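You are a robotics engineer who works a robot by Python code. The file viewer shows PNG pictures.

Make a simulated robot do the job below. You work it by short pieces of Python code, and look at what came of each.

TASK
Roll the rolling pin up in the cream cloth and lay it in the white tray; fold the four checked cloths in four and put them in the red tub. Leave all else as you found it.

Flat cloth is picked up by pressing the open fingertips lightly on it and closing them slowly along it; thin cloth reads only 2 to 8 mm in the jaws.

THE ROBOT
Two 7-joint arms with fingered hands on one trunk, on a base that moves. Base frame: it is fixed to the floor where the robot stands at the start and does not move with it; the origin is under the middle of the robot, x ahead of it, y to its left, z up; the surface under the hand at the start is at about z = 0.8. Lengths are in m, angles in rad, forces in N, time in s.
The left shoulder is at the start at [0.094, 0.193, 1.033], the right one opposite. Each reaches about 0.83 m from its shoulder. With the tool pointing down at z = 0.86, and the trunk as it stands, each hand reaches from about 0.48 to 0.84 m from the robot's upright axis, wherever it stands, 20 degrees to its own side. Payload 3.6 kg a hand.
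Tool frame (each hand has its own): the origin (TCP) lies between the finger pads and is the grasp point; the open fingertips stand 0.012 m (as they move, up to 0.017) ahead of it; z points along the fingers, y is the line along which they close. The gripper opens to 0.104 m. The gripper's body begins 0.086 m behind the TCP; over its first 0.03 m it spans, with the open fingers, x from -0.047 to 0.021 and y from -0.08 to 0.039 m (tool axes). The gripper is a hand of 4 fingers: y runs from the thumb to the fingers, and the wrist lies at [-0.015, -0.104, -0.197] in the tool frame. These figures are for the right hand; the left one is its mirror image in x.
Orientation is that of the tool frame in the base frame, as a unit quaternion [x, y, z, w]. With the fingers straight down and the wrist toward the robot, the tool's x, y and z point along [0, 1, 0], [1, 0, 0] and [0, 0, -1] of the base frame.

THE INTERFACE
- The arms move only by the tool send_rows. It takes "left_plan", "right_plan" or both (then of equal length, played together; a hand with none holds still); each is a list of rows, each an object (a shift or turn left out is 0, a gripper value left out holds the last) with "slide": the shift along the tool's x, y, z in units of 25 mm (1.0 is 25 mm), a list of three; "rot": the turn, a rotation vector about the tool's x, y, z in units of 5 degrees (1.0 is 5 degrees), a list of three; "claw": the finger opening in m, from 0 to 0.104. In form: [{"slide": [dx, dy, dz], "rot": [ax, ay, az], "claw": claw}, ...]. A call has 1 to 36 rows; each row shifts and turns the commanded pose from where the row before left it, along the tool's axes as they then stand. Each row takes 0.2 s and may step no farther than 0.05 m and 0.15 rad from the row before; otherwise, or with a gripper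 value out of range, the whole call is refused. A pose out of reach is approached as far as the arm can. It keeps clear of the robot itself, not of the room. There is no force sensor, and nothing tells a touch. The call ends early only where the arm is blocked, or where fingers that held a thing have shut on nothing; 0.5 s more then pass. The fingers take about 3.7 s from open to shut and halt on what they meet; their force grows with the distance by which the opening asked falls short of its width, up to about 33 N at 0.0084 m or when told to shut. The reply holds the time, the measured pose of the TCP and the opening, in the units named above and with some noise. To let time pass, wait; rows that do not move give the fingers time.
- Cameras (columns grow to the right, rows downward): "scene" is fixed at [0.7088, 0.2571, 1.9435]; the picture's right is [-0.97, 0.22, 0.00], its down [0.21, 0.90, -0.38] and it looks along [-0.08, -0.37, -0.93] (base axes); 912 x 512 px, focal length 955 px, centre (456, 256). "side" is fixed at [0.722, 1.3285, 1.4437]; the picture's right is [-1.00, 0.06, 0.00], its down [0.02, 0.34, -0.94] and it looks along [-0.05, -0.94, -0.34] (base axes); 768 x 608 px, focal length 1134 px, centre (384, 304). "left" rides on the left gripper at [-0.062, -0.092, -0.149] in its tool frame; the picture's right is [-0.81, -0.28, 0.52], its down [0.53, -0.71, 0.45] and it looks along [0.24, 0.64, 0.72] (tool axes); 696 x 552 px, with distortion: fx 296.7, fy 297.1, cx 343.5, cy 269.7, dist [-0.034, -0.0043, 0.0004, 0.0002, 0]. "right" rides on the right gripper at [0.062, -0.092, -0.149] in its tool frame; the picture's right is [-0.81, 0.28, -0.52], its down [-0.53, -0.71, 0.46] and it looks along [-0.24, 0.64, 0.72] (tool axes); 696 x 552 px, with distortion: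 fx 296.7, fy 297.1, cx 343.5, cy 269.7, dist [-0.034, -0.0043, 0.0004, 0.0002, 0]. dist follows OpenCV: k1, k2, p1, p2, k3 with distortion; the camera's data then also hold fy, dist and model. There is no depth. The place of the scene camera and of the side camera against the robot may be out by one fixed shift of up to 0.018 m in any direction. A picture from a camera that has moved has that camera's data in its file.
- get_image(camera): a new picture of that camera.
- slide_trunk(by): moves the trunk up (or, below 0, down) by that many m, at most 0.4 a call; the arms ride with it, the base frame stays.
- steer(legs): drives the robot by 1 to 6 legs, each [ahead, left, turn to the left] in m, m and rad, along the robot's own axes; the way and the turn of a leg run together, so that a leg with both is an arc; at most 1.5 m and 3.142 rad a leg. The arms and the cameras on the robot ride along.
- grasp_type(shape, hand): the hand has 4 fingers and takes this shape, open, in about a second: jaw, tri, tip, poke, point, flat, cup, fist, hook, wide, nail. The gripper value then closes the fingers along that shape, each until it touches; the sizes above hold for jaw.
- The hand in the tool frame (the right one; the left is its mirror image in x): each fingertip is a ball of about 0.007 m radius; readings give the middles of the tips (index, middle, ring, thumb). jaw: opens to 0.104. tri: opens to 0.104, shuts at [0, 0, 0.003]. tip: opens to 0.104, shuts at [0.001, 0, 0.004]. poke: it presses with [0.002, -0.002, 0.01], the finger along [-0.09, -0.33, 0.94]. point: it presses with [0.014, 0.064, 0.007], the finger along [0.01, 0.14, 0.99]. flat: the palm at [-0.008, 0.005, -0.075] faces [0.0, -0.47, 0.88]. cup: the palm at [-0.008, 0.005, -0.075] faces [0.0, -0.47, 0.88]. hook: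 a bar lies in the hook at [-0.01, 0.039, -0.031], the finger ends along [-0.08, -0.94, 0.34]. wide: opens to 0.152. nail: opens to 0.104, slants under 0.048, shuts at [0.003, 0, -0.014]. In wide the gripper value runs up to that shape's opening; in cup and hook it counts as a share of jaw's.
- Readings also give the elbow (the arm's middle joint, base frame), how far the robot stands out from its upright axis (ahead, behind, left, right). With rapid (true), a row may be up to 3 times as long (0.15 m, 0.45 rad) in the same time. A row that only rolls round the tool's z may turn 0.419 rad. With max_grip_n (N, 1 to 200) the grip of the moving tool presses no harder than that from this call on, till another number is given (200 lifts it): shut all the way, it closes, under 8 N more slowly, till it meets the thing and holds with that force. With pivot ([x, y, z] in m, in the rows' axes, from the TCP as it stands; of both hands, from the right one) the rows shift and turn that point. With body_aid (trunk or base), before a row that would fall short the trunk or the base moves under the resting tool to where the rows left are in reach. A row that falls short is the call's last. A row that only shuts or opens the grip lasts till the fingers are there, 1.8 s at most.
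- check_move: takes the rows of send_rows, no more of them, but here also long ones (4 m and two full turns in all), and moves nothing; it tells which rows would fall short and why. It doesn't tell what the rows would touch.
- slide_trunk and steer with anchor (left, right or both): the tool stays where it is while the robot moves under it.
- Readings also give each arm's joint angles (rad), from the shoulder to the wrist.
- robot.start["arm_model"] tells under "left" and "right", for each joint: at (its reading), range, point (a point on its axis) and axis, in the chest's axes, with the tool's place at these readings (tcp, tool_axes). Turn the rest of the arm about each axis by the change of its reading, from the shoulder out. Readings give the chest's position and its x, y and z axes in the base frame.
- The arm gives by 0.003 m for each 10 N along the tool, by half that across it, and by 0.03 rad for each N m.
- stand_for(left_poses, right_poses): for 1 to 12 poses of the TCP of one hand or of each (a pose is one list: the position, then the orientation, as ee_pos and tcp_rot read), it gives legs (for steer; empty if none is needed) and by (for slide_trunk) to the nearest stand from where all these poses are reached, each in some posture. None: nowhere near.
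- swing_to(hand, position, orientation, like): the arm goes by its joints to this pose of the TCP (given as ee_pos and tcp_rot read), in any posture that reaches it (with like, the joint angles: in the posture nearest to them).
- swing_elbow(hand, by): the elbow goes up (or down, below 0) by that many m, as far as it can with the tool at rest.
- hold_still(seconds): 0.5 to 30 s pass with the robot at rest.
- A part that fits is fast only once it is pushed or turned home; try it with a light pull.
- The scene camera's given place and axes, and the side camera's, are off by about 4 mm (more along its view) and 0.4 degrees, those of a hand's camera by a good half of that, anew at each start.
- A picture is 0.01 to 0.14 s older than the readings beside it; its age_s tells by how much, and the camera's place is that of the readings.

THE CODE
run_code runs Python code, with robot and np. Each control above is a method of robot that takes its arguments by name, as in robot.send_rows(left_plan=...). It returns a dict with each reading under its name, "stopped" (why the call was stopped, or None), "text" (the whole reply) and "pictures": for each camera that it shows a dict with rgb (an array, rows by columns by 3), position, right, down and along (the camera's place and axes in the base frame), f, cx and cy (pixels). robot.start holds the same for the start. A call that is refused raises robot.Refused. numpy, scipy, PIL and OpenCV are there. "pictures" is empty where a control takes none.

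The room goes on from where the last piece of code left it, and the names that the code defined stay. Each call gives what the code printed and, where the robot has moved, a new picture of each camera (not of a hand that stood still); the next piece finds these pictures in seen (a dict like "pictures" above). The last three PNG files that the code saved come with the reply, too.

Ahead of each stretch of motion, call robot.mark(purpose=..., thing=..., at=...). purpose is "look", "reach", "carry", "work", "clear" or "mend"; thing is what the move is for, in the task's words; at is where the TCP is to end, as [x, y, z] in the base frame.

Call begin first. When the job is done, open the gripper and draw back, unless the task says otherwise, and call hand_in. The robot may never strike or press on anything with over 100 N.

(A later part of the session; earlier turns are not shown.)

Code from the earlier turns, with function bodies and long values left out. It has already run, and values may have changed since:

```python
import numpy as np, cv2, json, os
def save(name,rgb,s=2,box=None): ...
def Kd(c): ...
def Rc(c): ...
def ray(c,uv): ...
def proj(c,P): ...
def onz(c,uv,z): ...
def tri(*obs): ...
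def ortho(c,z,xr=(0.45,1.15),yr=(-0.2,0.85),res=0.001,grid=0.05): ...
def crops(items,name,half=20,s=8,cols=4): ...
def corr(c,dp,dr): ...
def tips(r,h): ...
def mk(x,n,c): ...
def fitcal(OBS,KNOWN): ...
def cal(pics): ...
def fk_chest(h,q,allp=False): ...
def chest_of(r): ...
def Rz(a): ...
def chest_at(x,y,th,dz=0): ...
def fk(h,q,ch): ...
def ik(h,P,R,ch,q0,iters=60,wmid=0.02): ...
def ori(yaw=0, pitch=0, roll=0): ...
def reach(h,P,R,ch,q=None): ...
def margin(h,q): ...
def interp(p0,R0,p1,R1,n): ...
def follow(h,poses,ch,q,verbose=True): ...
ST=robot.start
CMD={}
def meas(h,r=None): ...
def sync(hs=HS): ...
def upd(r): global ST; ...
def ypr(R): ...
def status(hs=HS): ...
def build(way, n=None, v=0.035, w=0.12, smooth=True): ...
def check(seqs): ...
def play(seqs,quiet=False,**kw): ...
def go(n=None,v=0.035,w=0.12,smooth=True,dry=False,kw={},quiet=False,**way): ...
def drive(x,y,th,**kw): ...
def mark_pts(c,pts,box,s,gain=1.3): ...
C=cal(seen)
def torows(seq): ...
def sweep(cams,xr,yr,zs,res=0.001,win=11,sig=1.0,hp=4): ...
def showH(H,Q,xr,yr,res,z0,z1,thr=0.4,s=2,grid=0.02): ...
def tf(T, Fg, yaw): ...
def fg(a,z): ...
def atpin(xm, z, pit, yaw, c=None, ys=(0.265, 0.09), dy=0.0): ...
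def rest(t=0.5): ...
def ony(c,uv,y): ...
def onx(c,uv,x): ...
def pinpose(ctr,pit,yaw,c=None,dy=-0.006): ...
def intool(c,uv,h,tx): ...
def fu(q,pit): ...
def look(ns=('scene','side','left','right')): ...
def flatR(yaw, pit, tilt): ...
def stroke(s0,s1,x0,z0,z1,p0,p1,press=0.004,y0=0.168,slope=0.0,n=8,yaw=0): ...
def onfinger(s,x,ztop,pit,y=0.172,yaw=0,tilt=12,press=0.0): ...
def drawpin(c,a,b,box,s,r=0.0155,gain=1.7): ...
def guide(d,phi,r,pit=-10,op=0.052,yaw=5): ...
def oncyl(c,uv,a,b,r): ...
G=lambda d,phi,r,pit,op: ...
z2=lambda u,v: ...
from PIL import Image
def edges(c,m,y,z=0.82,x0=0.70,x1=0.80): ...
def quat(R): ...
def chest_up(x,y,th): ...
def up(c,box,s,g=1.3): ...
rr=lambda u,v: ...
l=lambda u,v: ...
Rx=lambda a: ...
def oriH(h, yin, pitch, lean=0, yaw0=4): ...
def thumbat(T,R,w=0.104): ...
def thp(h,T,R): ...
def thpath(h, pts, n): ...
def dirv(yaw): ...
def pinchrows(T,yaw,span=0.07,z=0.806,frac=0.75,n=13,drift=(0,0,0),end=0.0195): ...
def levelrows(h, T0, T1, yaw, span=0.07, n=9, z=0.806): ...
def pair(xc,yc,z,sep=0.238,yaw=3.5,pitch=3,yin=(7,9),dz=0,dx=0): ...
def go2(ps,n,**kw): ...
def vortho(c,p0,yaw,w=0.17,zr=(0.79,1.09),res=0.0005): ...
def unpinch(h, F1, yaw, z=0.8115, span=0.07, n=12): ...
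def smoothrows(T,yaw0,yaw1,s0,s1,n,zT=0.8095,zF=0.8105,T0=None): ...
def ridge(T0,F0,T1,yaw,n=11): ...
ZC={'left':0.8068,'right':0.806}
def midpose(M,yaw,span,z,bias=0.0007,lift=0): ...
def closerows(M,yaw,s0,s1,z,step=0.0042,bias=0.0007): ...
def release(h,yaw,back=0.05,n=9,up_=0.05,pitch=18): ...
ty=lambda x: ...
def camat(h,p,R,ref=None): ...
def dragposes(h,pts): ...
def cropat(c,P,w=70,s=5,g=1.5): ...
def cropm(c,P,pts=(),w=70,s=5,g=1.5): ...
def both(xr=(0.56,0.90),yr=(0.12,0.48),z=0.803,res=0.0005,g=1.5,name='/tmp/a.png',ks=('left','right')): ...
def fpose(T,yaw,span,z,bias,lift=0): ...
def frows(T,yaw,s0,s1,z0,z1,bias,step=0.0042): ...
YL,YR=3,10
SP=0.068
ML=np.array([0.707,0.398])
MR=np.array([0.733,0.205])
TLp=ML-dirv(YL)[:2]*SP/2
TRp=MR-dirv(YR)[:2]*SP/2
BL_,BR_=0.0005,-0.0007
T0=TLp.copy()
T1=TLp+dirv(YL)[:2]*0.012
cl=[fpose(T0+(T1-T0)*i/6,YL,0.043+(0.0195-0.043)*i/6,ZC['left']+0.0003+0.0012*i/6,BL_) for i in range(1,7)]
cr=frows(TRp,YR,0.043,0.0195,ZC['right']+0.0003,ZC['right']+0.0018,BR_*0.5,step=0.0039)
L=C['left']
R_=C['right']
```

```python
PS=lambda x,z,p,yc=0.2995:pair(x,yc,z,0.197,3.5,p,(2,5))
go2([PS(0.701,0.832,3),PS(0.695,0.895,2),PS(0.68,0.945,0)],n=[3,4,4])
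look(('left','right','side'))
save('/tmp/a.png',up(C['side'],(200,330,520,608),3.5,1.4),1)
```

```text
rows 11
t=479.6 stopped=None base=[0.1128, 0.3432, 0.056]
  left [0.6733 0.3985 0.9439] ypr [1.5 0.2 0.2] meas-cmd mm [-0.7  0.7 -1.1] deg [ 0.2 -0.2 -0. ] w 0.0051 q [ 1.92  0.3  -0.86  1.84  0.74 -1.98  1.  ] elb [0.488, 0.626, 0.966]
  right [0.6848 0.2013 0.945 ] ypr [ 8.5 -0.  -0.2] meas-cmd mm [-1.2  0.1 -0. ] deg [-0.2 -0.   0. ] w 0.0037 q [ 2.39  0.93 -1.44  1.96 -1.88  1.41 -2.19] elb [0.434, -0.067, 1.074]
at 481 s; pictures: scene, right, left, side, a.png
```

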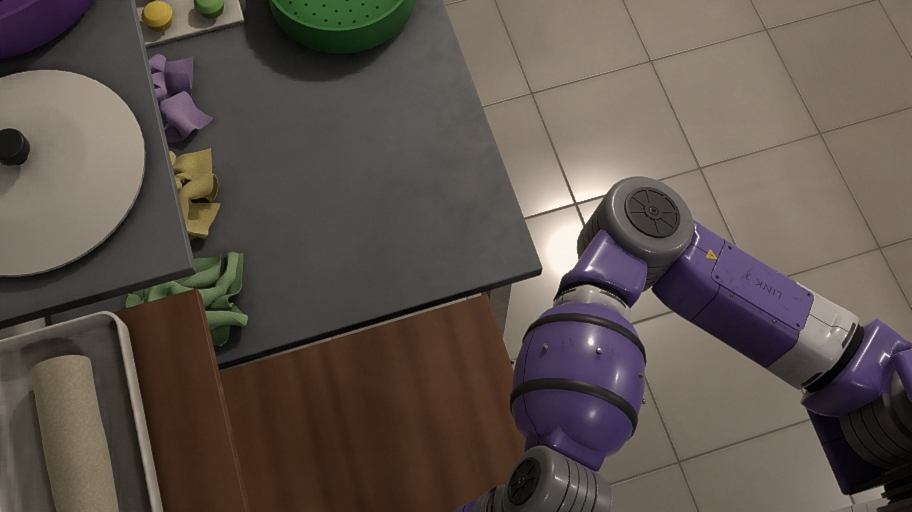

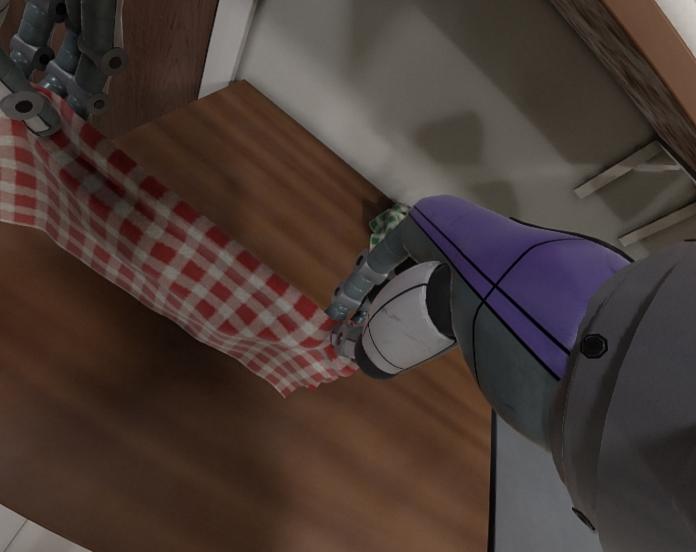

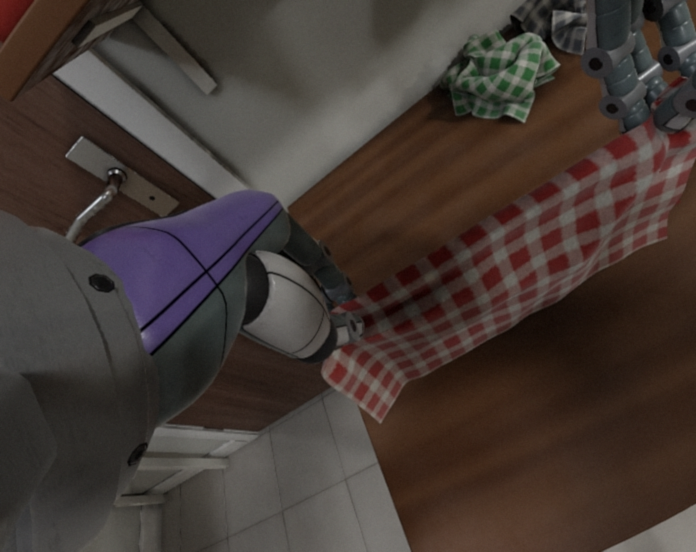

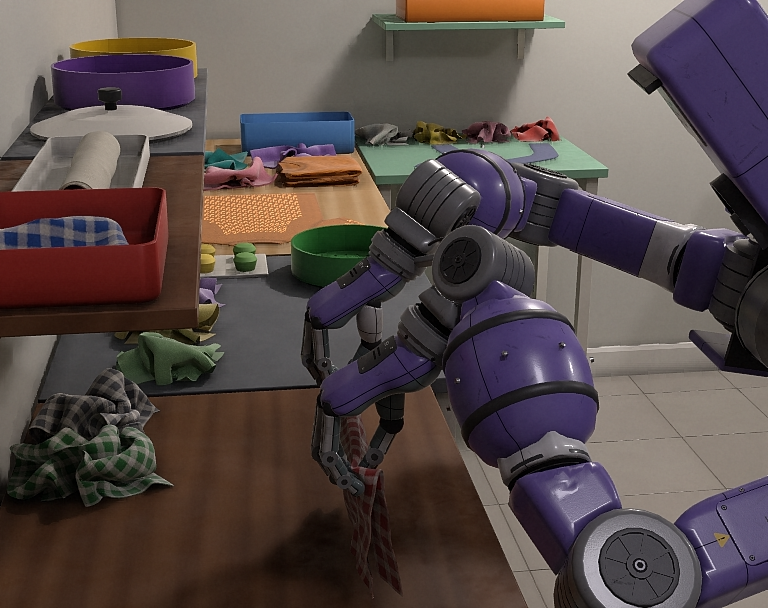

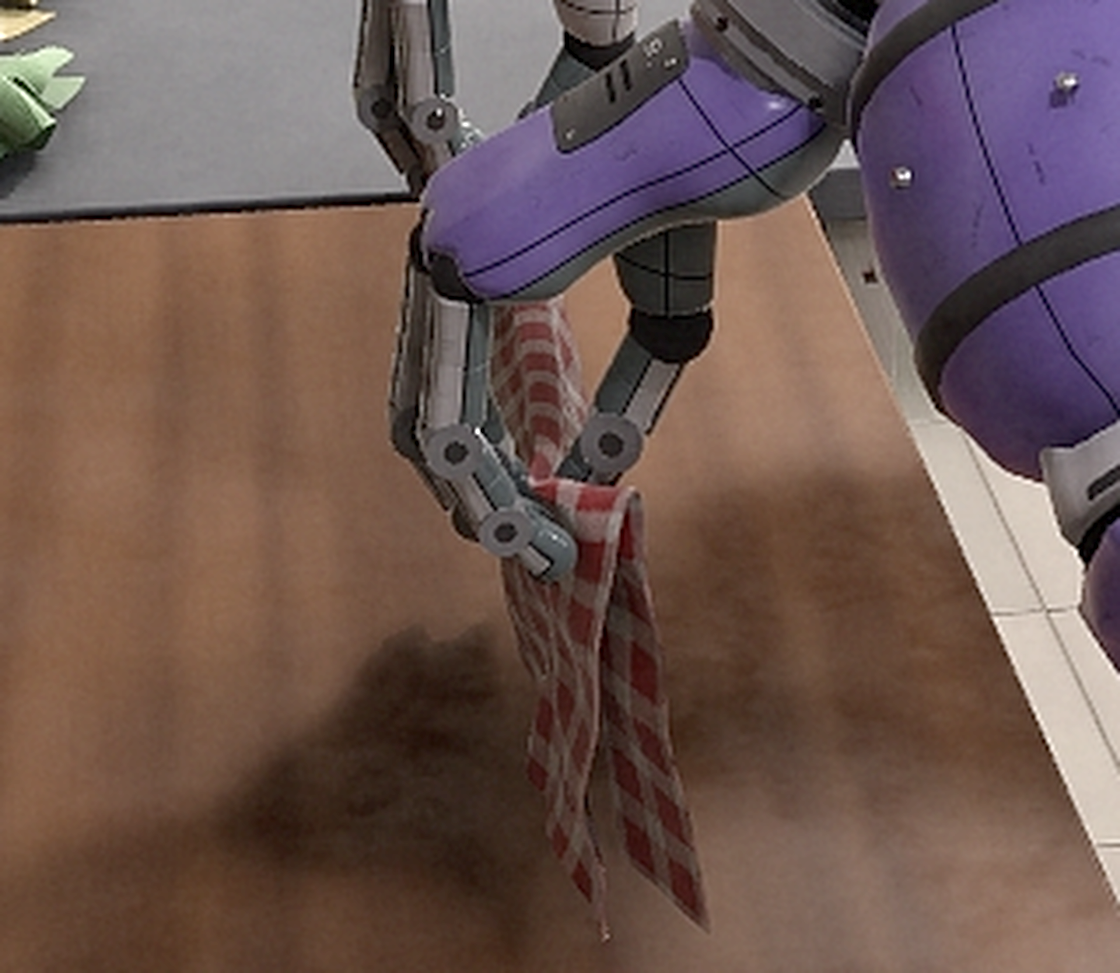

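```python
ch=chest_of(ST);qL0=np.array(ST['left_joint angles'])
for xm in (0.72,0.745):
    print(xm)
    follow('left',[PS(xm+0.05,0.826,-7)[0],((xm+0.02,0.37,0.88),ori(-40,0)),midpose((xm,0.30),-87,0.07,0.8075)[:2],((xm-0.02,0.31,0.93),ori(-80,5)),((0.70,0.39,1.0),ori(4,15))],ch,qL0)
s=go2([PS(0.683,0.929,0),PS(0.705,0.909,-1),PS(0.745,0.872,-4),PS(0.792,0.826,-8)],n=[2,3,4,5],dry=True)
```

```text
0.72
  left [0.764 0.398 0.826] err=0.000 worst=0.000 q=[ 2.13  0.33 -1.45  1.34  1.04 -1.36  1.01] min margin 0.64@6 elbow=[0.49 0.63 1.01]
  left [0.74 0.37 0.88] err=0.000 worst=0.000 q=[ 2.1   0.43 -1.26  1.46  1.28 -1.2   0.26] min margin 0.81@6 elbow=[0.48 0.66 1.01]
  left [0.72  0.3   0.811] err=0.000 worst=0.000 q=[ 1.95  0.16 -1.16  1.03  1.65 -1.27 -0.82] min margin 0.56@2 elbow=[0.5  0.58 0.97]
  left [0.7  0.31 0.93] err=0.000 worst=0.000 q=[ 2.09  0.28 -1.08  1.27  1.68 -1.33 -0.51] min margin 0.68@6 elbow=[0.5  0.62 1.01]
  left [0.7  0.39 1.  ] err=0.000 worst=0.000 q=[ 2.41  0.46 -1.38  1.87  0.93 -1.62  1.35] min margin 0.39@6 elbow=[0.47 0.67 1.1 ]
0.745
  left [0.789 0.398 0.826] err=0.000 worst=0.000 q=[ 2.12  0.26 -1.41  1.19  1.04 -1.33  0.91] min margin 0.66@2 elbow=[0.5  0.61 1.01]
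  left [0.765 0.37  0.88 ] err=0.000 worst=0.000 q=[ 2.09  0.36 -1.23  1.32  1.29 -1.19  0.16] min margin 0.77@2 elbow=[0.49 0.64 1.01]
  left [0.745 0.3   0.811] err=0.000 worst=0.000 q=[ 1.99  0.07 -1.13  0.8   1.65 -1.31 -0.95] min margin 0.47@2 elbow=[0.5  0.55 0.98]
  left [0.725 0.31  0.93 ] err=0.000 worst=0.000 q=[ 2.11  0.21 -1.07  1.1   1.68 -1.35 -0.61] min margin 0.61@2 elbow=[0.5  0.6  1.02]
  left [0.7  0.39 1.  ] err=0.000 worst=0.000 q=[ 2.41  0.46 -1.38  1.87  0.93 -1.62  1.35] min margin 0.38@6 elbow=[0.47 0.67 1.1 ]
rows 14 every row is in reach
left fingertips at the last pose, as now bent (base frame): [[0.797, 0.393, 0.82], [0.794, 0.41, 0.821], [0.791, 0.426, 0.825], [0.784, 0.397, 0.825]]
right fingertips at the last pose, as now bent (base frame): [[0.802, 0.209, 0.821], [0.807, 0.191, 0.821], [0.804, 0.173, 0.825], [0.794, 0.198, 0.826]]
at 481 s; pictures: scene, side
```

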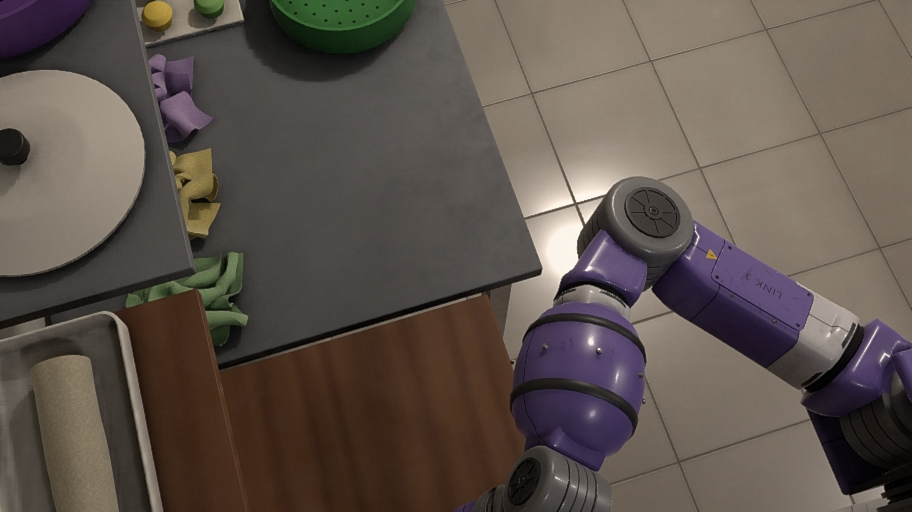

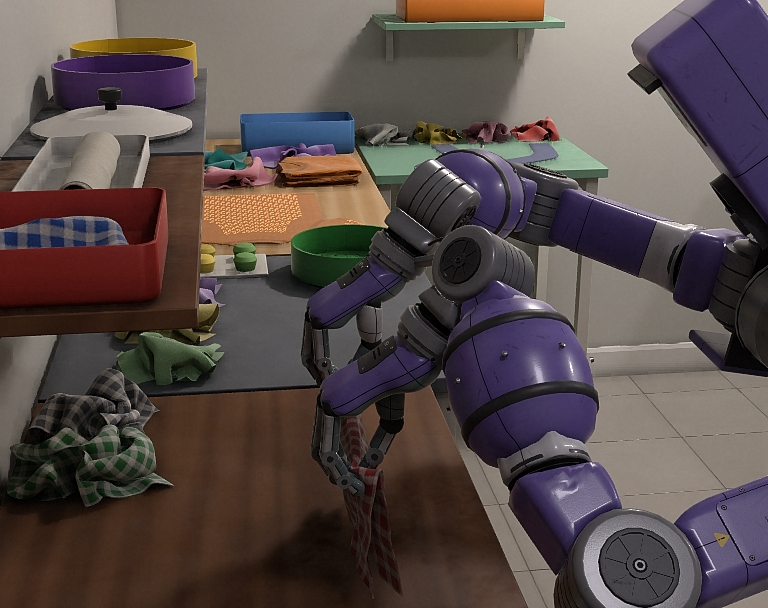

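```python
play(s)
look(('left','right','side'))
both((0.6,0.88),(0.12,0.48))
save('/tmp/b.png',up(C['side'],(170,430,470,608),3.8,1.4),1)
```

```text
rows 14
t=484.2 stopped=None base=[0.1128, 0.3432, 0.056]
  left [0.7857 0.399  0.8251] ypr [ 1.6 -7.8  0.1] meas-cmd mm [-0.3  1.2 -0.9] deg [ 0.1 -0.2  0. ] w 0.0051 q [ 1.92  0.2  -1.04  1.19  0.76 -1.52  0.77] elb [0.494, 0.591, 0.96]
  right [0.7969 0.2018 0.8255] ypr [ 8.7 -8.1 -0.1] meas-cmd mm [-1.1  0.6 -0.5] deg [-0.1  0.   0.2] w 0.0033 q [ 2.18  0.65 -1.52  1.33 -1.89  1.19 -2.51] elb [0.491, 0.004, 1.027]
at 484 s; pictures: scene, right, left, side, a.png, b.png
```

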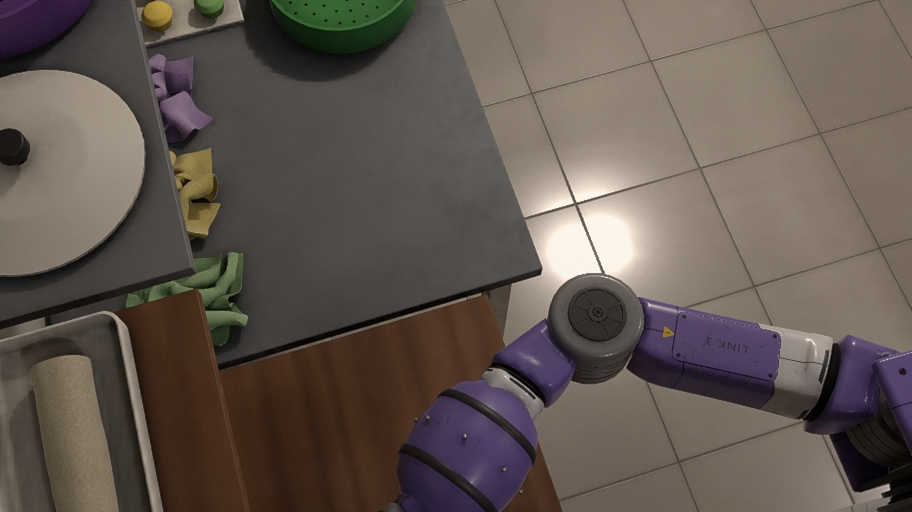

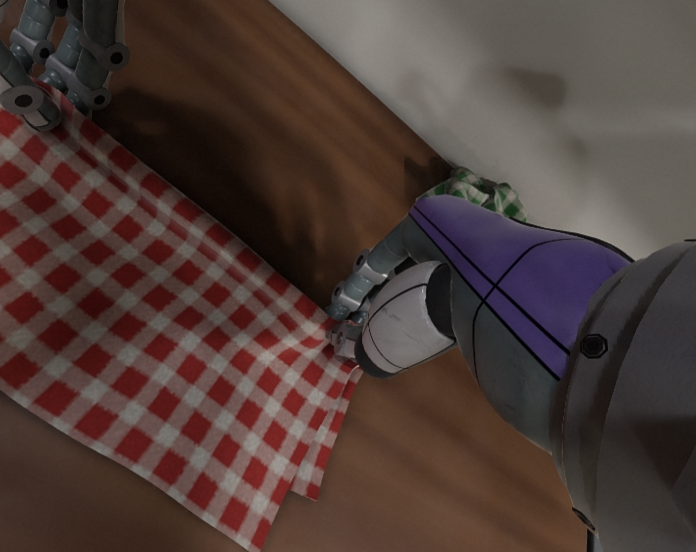

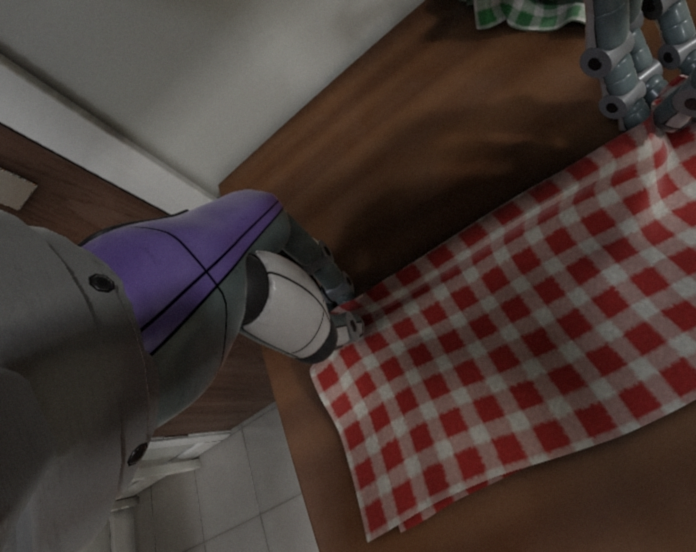

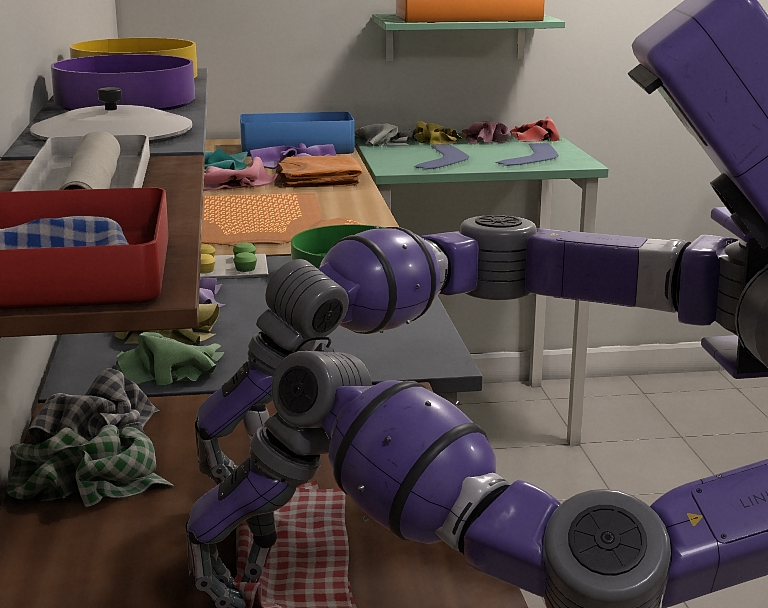

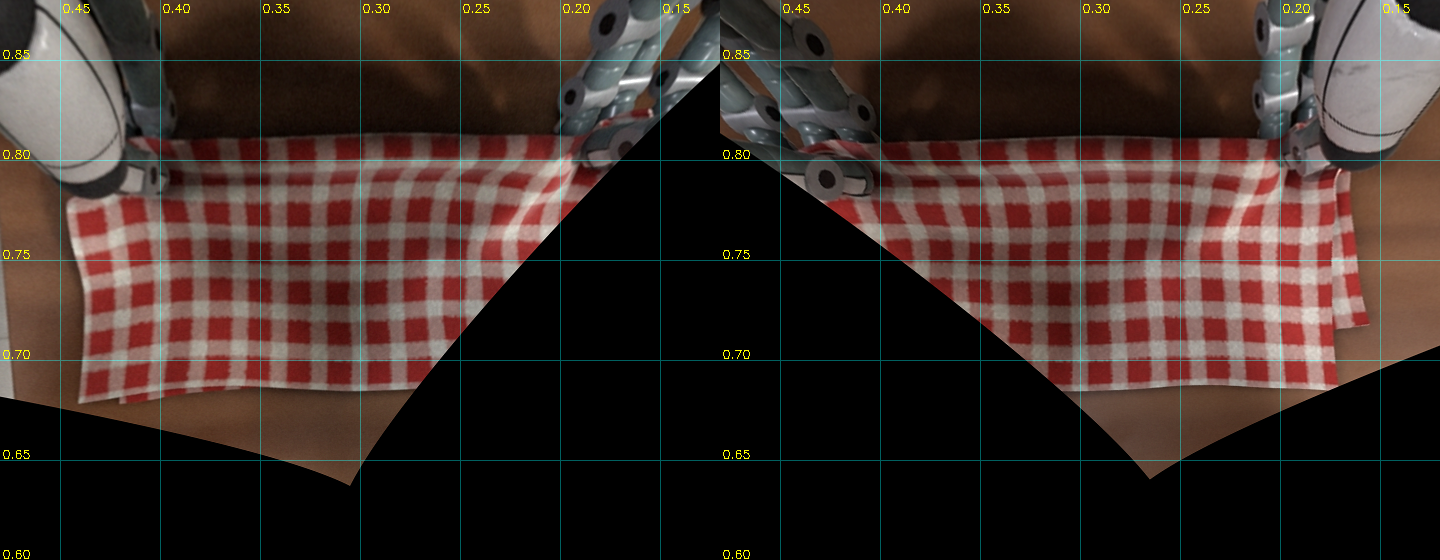

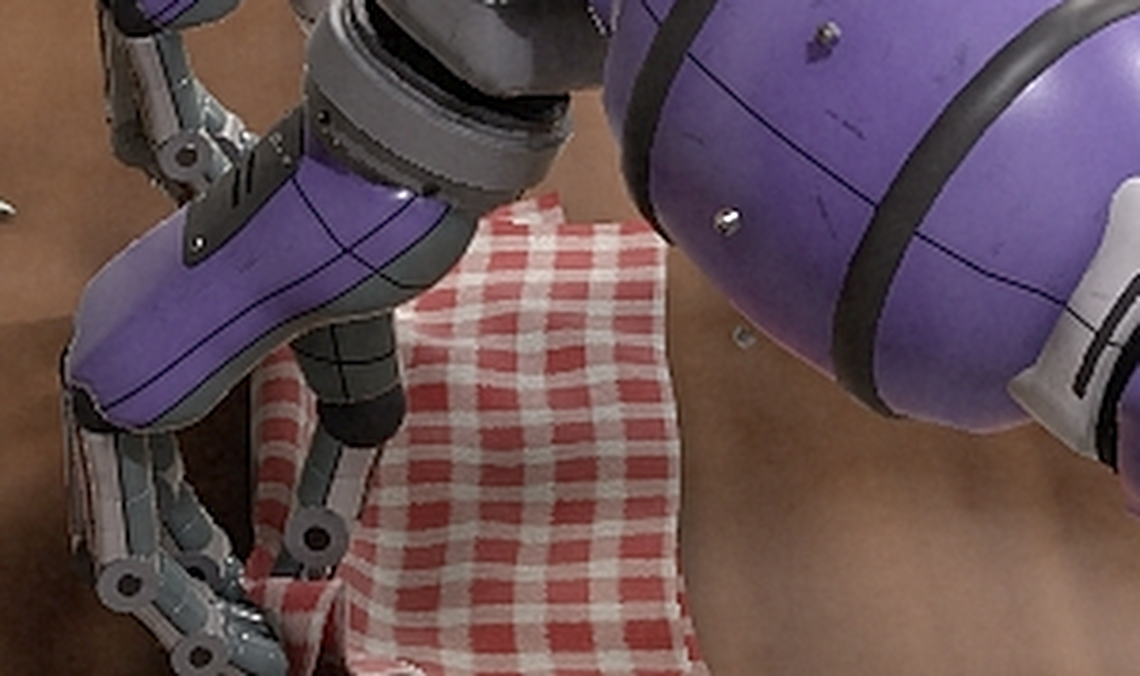

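```python
def releaseF(h,yaw,fw=0.036,up_=0.035,back=0.02):
    p,R=CMD[h];f=dirv(yaw);T0=p+R@np.array([0,-0.008,0.003]);F0=p+R@np.array([0,0.008,0.004])
    T1=T0-f*0.003+[0,0,0.003];F1=F0+f*fw+[0,0,0.003]
    p1,R1,c1=tf(T1,F1,yaw)
    return [(p1,R1,c1),(p1+[0,0,up_]-f*0.004,ori(yaw,4),c1+0.006)]
robot.mark(purpose='clear',thing='red checked cloth',at=[0.80,0.40,0.865])
go(left=releaseF('left',1.5),right=releaseF('right',8.5),n=[8,4],smooth=False)
for h in ('left','right'): print(h,np.round(ST[h+'_fingertips'],4).tolist())
look(('left','right','side'))
both((0.62,0.88),(0.12,0.48))
save('/tmp/b.png',up(C['side'],(170,430,470,608),3.8,1.4),1)
```

```text
rows 12
t=487.1 stopped=None base=[0.1128, 0.3432, 0.056]
  left [0.7979 0.3992 0.8632] ypr [1.5 4.  0.2] meas-cmd mm [-0.2  1.1 -0.8] deg [0.2 0.  0. ] w 0.0447 q [ 1.93  0.26 -1.07  1.36  0.64 -1.47  0.87] elb [0.491, 0.611, 0.964]
  right [0.8088 0.2028 0.8638] ypr [ 8.8  4.1 -0.1] meas-cmd mm [-1.2 -0.2 -0.2] deg [-0.1 -0.1  0.3] w 0.0453 q [ 2.22  0.74 -1.53  1.5  -2.05  1.08 -2.36] elb [0.477, -0.02, 1.038]
left [[-0.0066, 0.0288, 0.0041], [0.011, 0.0306, 0.0043], [0.028, 0.03, 0.0], [-0.0002, -0.0297, 0.0029]]
right [[0.0065, 0.0286, 0.0035], [-0.0106, 0.0294, 0.004], [-0.0273, 0.0295, 0.0004], [0.0003, -0.0315, 0.0032]]
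at 487 s; pictures: scene, right, left, side, a.png, b.png
```

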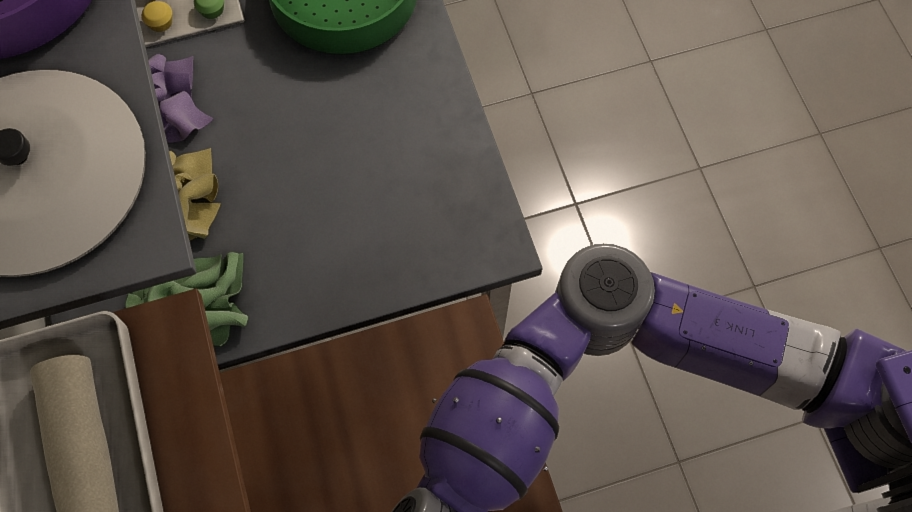

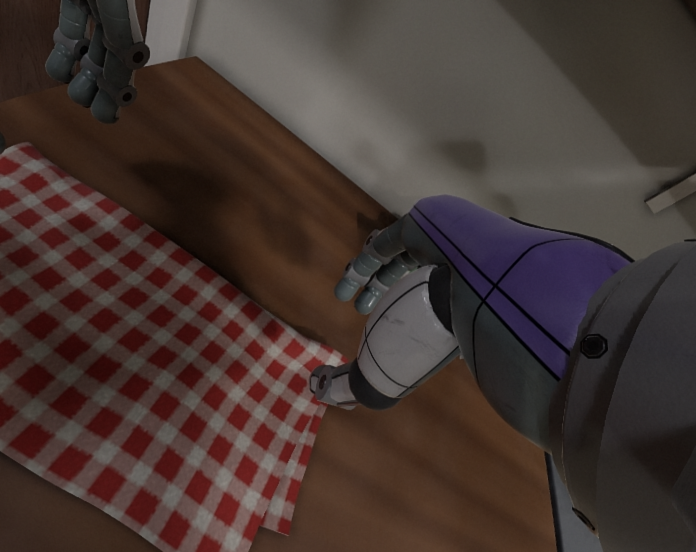

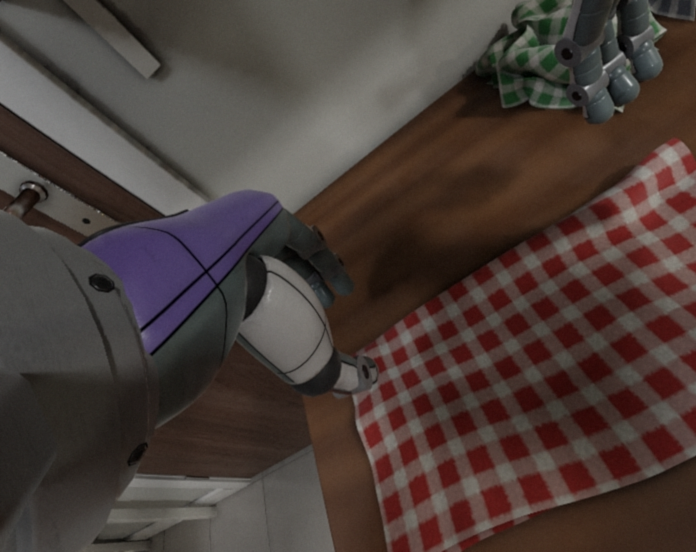

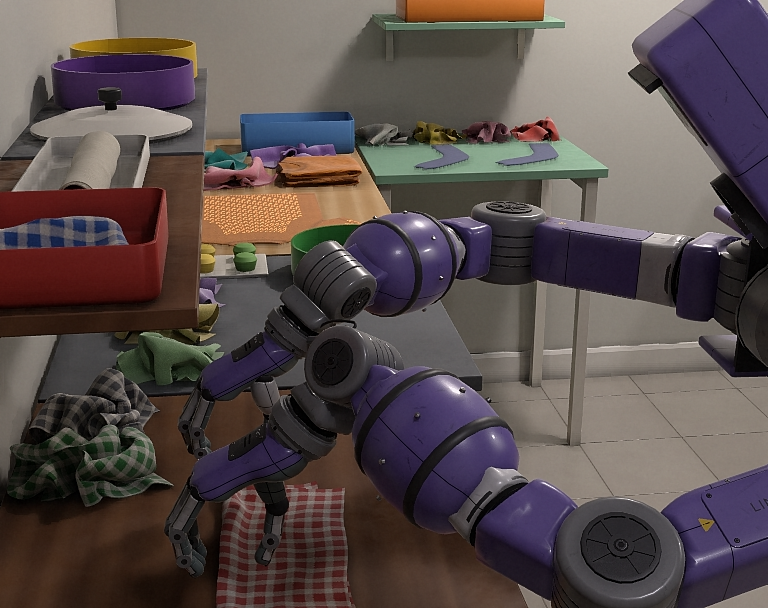

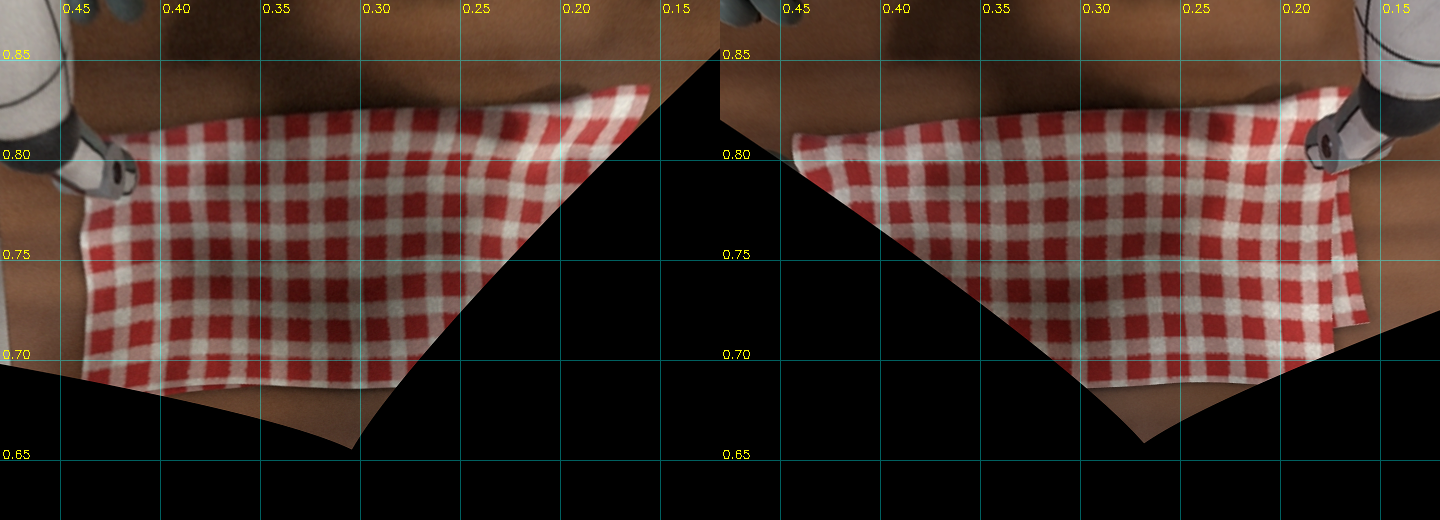

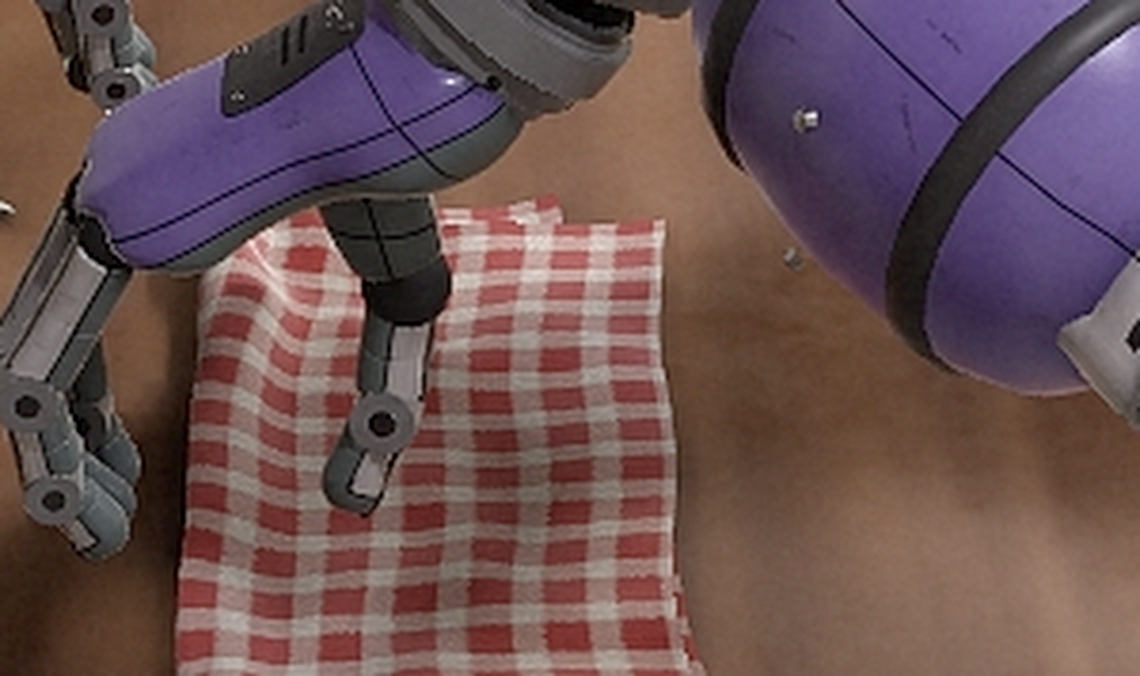

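```python
def thc(T,R,c): return (np.array(T,float)-R@np.array([0,-(c/2+0.0078),0.003]),R,c)
Ra=oriH('left',14,17,14);Rb=oriH('right',10,17,14)
pin=np.array([0.696,0.230,0.8073]);cor=np.array([0.727,0.1635,0.8073])
wl=[thc((0.72,0.31,0.845),oriH('left',8,12,7),0.06),thc(pin+[0,0,0.018],Ra,0.07)]
wr=[thc((0.75,0.175,0.845),oriH('right',7,12,7),0.06),thc(cor+[0,0,0.018],Rb,0.07)]
print('cams',(wl[-1][0]+Ra@[-0.062,-0.092,-0.149]).round(3),(wr[-1][0]+Rb@[0.062,-0.092,-0.149]).round(3))
s=go(left=wl+[thc(pin,Ra,0.07),thc(pin,Ra,0.07)],right=wr+[thc(cor,Rb,0.07),thc(cor+[-0.03,0.002,0],Rb,0.07)],n=[5,5,3,5],dry=True)
```

```text
cams [0.601 0.218 0.967] [0.631 0.169 0.967]
rows 18 every row is in reach
left fingertips at the last pose, as now bent (base frame): [[0.764, 0.218, 0.827], [0.767, 0.234, 0.823], [0.769, 0.251, 0.823], [0.708, 0.23, 0.81]]
right fingertips at the last pose, as now bent (base frame): [[0.763, 0.182, 0.828], [0.767, 0.166, 0.824], [0.771, 0.149, 0.824], [0.707, 0.167, 0.81]]
at 487 s; pictures: scene, side
```

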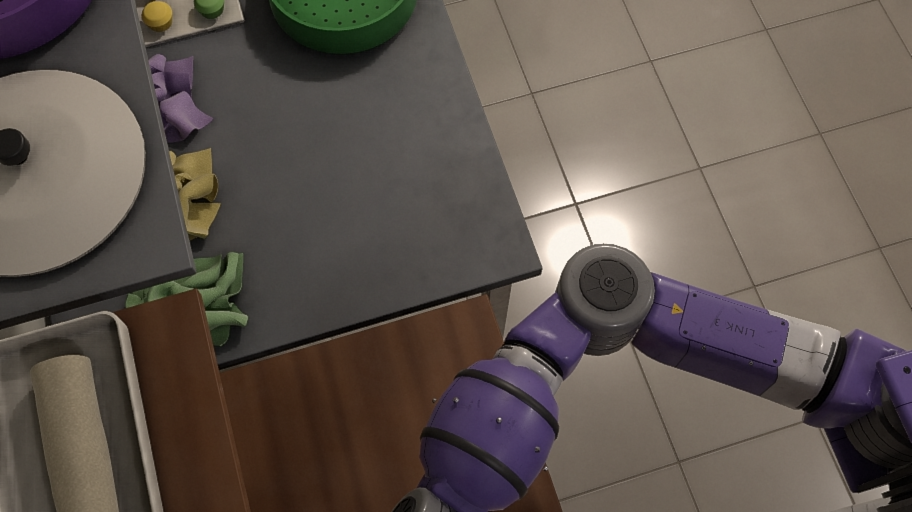

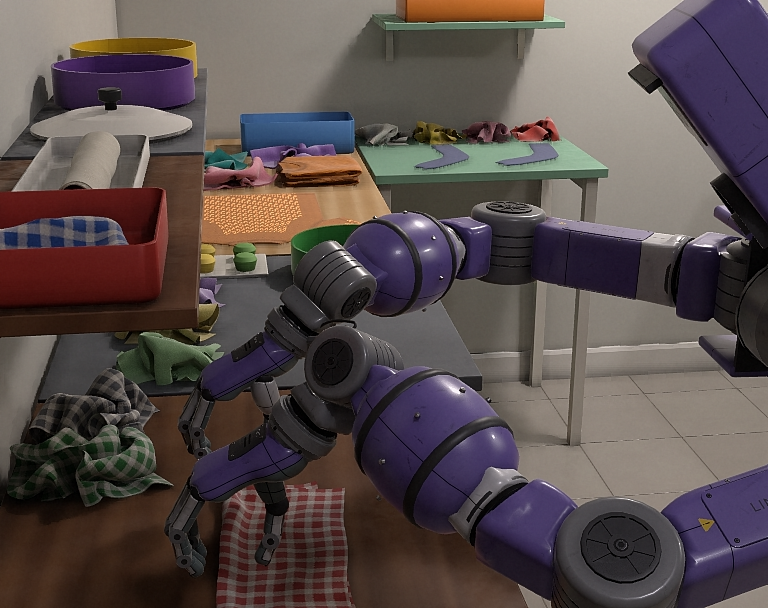

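```python
robot.mark(purpose='mend',thing='red checked cloth',at=[0.735,0.17,0.82])
Ra=oriH('left',12,17,17);Rb=oriH('right',9,17,17)
pin=np.array([0.696,0.233,0.8073]);cor=np.array([0.727,0.1635,0.8073])
wl=[thc((0.72,0.31,0.845),oriH('left',8,12,8),0.06),thc(pin+[0,0,0.014],Ra,0.07)]
wr=[thc((0.75,0.175,0.845),oriH('right',7,12,8),0.06),thc(cor+[0,0,0.014],Rb,0.07)]
go(left=wl,right=wr,n=[5,6])
look(('left','right'))
tl=tips(ST,'left')[3];tr=tips(ST,'right')[3];print(tl.round(4),tr.round(4))
pts=[[tl[0],tl[1],0.802],[tr[0],tr[1],0.802]]
a,o1=cropm(C['left'],[0.71,0.2,0.805],pts,120,3);b,o2=cropm(C['right'],[0.71,0.2,0.805],pts,120,3)
Image.fromarray(np.hstack([a,b])).save('/tmp/a.png')
```

```text
rows 11
t=489.8 stopped=None base=[0.1128, 0.3432, 0.056]
  left [0.7355 0.2325 0.8348] ypr [ -3.3  16.4 -17.5] meas-cmd mm [-0.8  0.6 -1.2] deg [ 0.2 -0.2 -0.3] w 0.0682 q [ 1.72  0.13 -1.14  1.62  0.33 -1.27  1.24] elb [0.475, 0.568, 0.898]
  right [0.7658 0.1681 0.8362] ypr [ 8.  16.1 17.6] meas-cmd mm [-1.2 -0.   0.2] deg [-0.2  0.1  0.1] w 0.068 q [ 2.    1.1  -1.46  1.79 -2.13  0.62 -2.22] elb [0.396, -0.101, 1.001]
[0.6961 0.234  0.8197] [0.7252 0.1634 0.8217]
at 490 s; pictures: scene, right, left, side, a.png
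```

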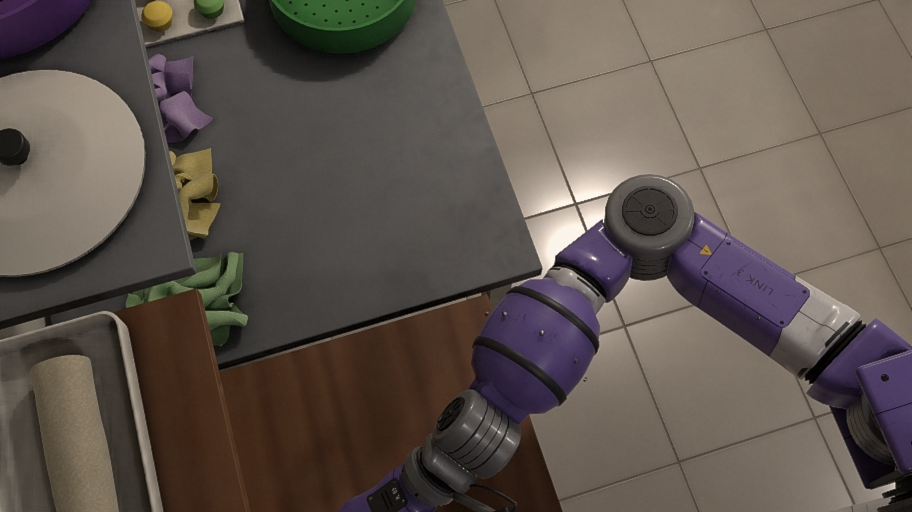

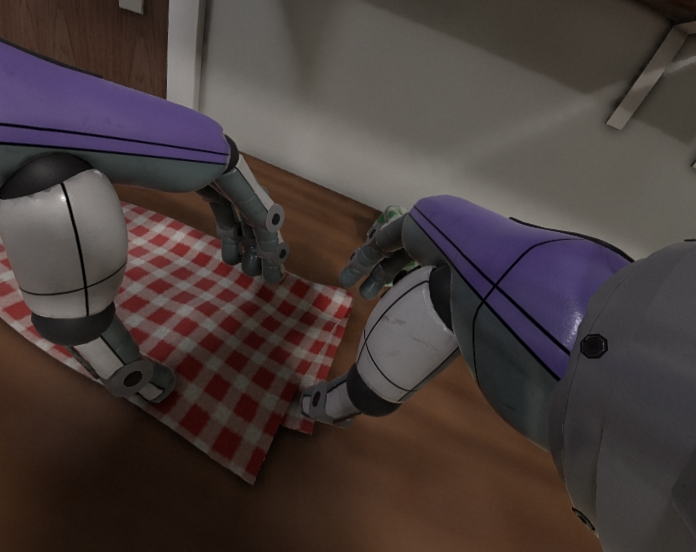

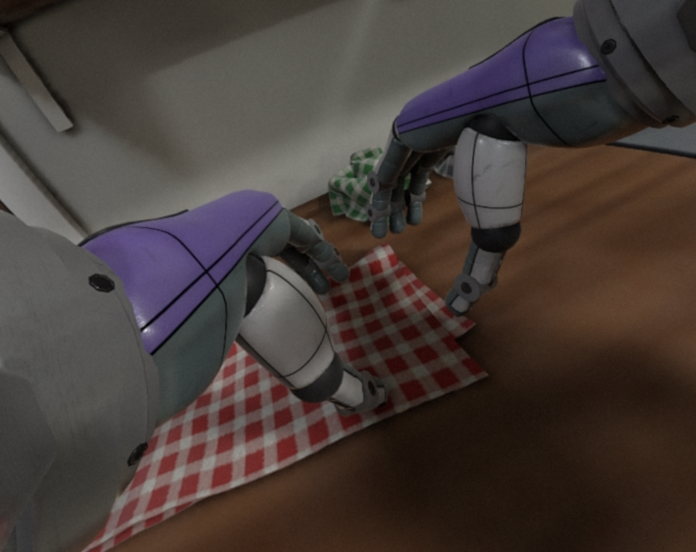

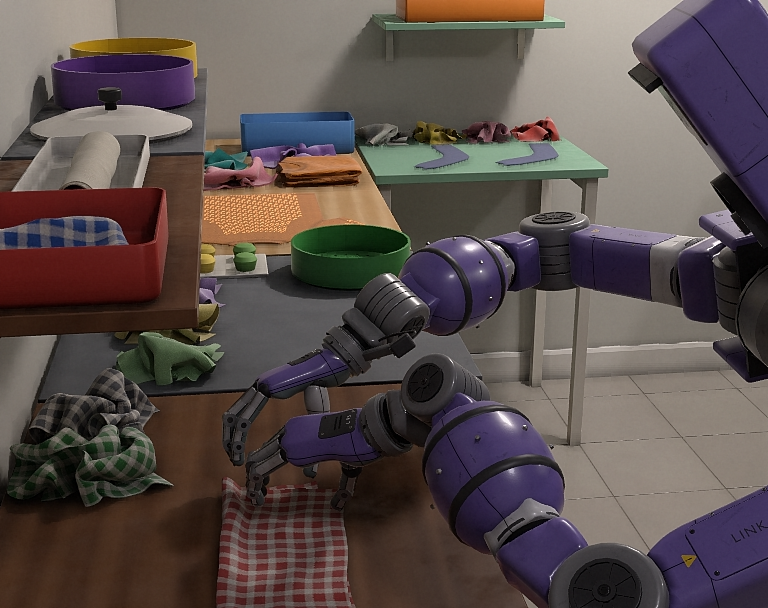

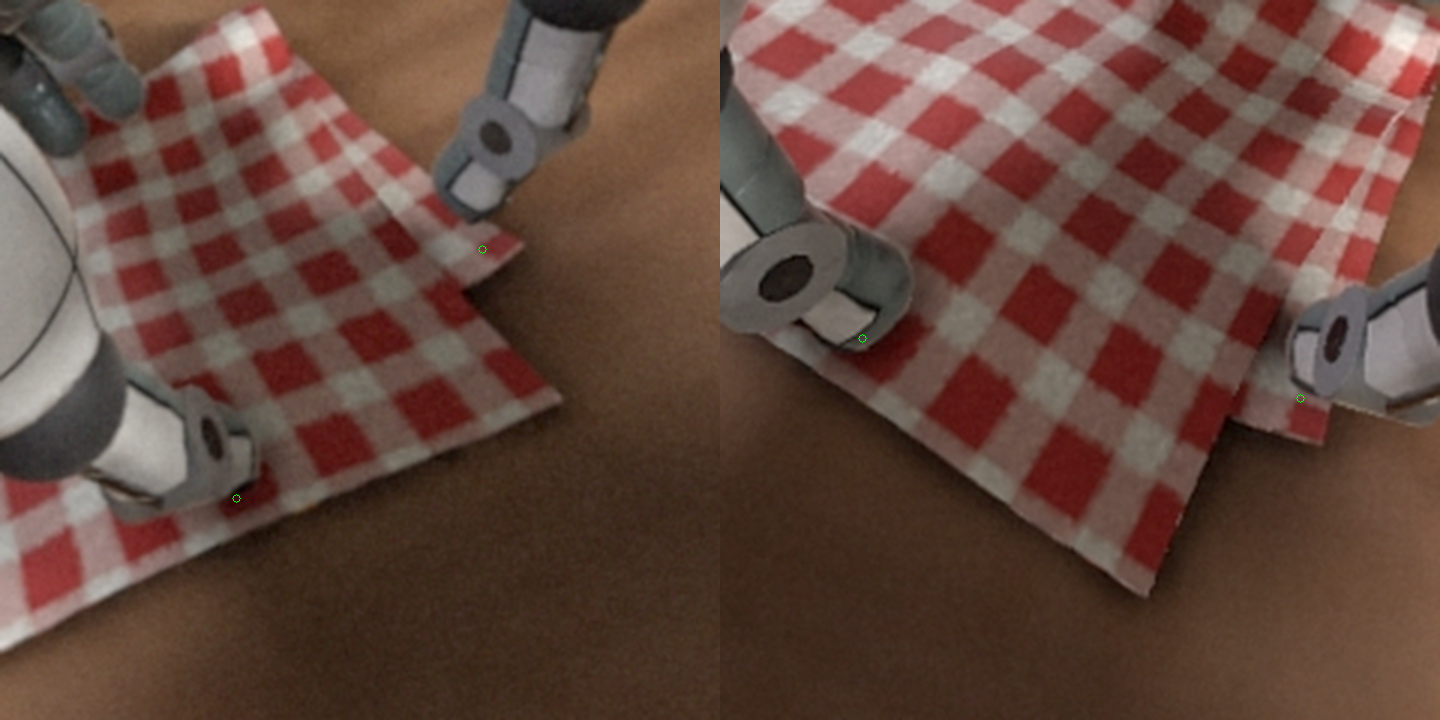

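```python
cor=np.array([0.728,0.164,0.8068]);pin=np.array([0.696,0.232,0.808])
go(left=[thc(pin,Ra,0.07),thc(pin,Ra,0.07)],right=[thc(cor,Rb,0.07),thc(cor+[-0.031,0.001,0],Rb,0.07)],n=[3,6],smooth=False)
look(('left','right','side'))
tl=tips(ST,'left')[3];tr=tips(ST,'right')[3];print(tl.round(4),tr.round(4))
a,o1=cropm(C['left'],[0.72,0.2,0.805],[],120,3);b,o2=cropm(C['right'],[0.72,0.2,0.805],[],120,3)
Image.fromarray(np.hstack([a,b])).save('/tmp/a.png')
both((0.62,0.88),(0.12,0.48),name='/tmp/b.png',ks=('left','side'))
```

```text
rows 9
t=492.1 stopped=None base=[0.1129, 0.3432, 0.056]
  left [0.736  0.2328 0.8259] ypr [ -3.2  16.1 -17.6] meas-cmd mm [-0.3  1.9  3.2] deg [ 0.1  0.1 -0.3] w 0.0735 q [ 1.7   0.13 -1.15  1.61  0.32 -1.25  1.23] elb [0.473, 0.567, 0.893]
  right [0.7362 0.1702 0.8243] ypr [ 8.  16.1 17.6] meas-cmd mm [-0.8  0.6  2.8] deg [-0.2  0.1  0.1] w 0.0697 q [ 1.93  1.16 -1.44  1.91 -2.24  0.63 -2.12] elb [0.378, -0.112, 0.996]
[0.6962 0.2342 0.8099] [0.6966 0.1669 0.8103]
at 492 s; pictures: scene, right, left, side, a.png, b.png
```

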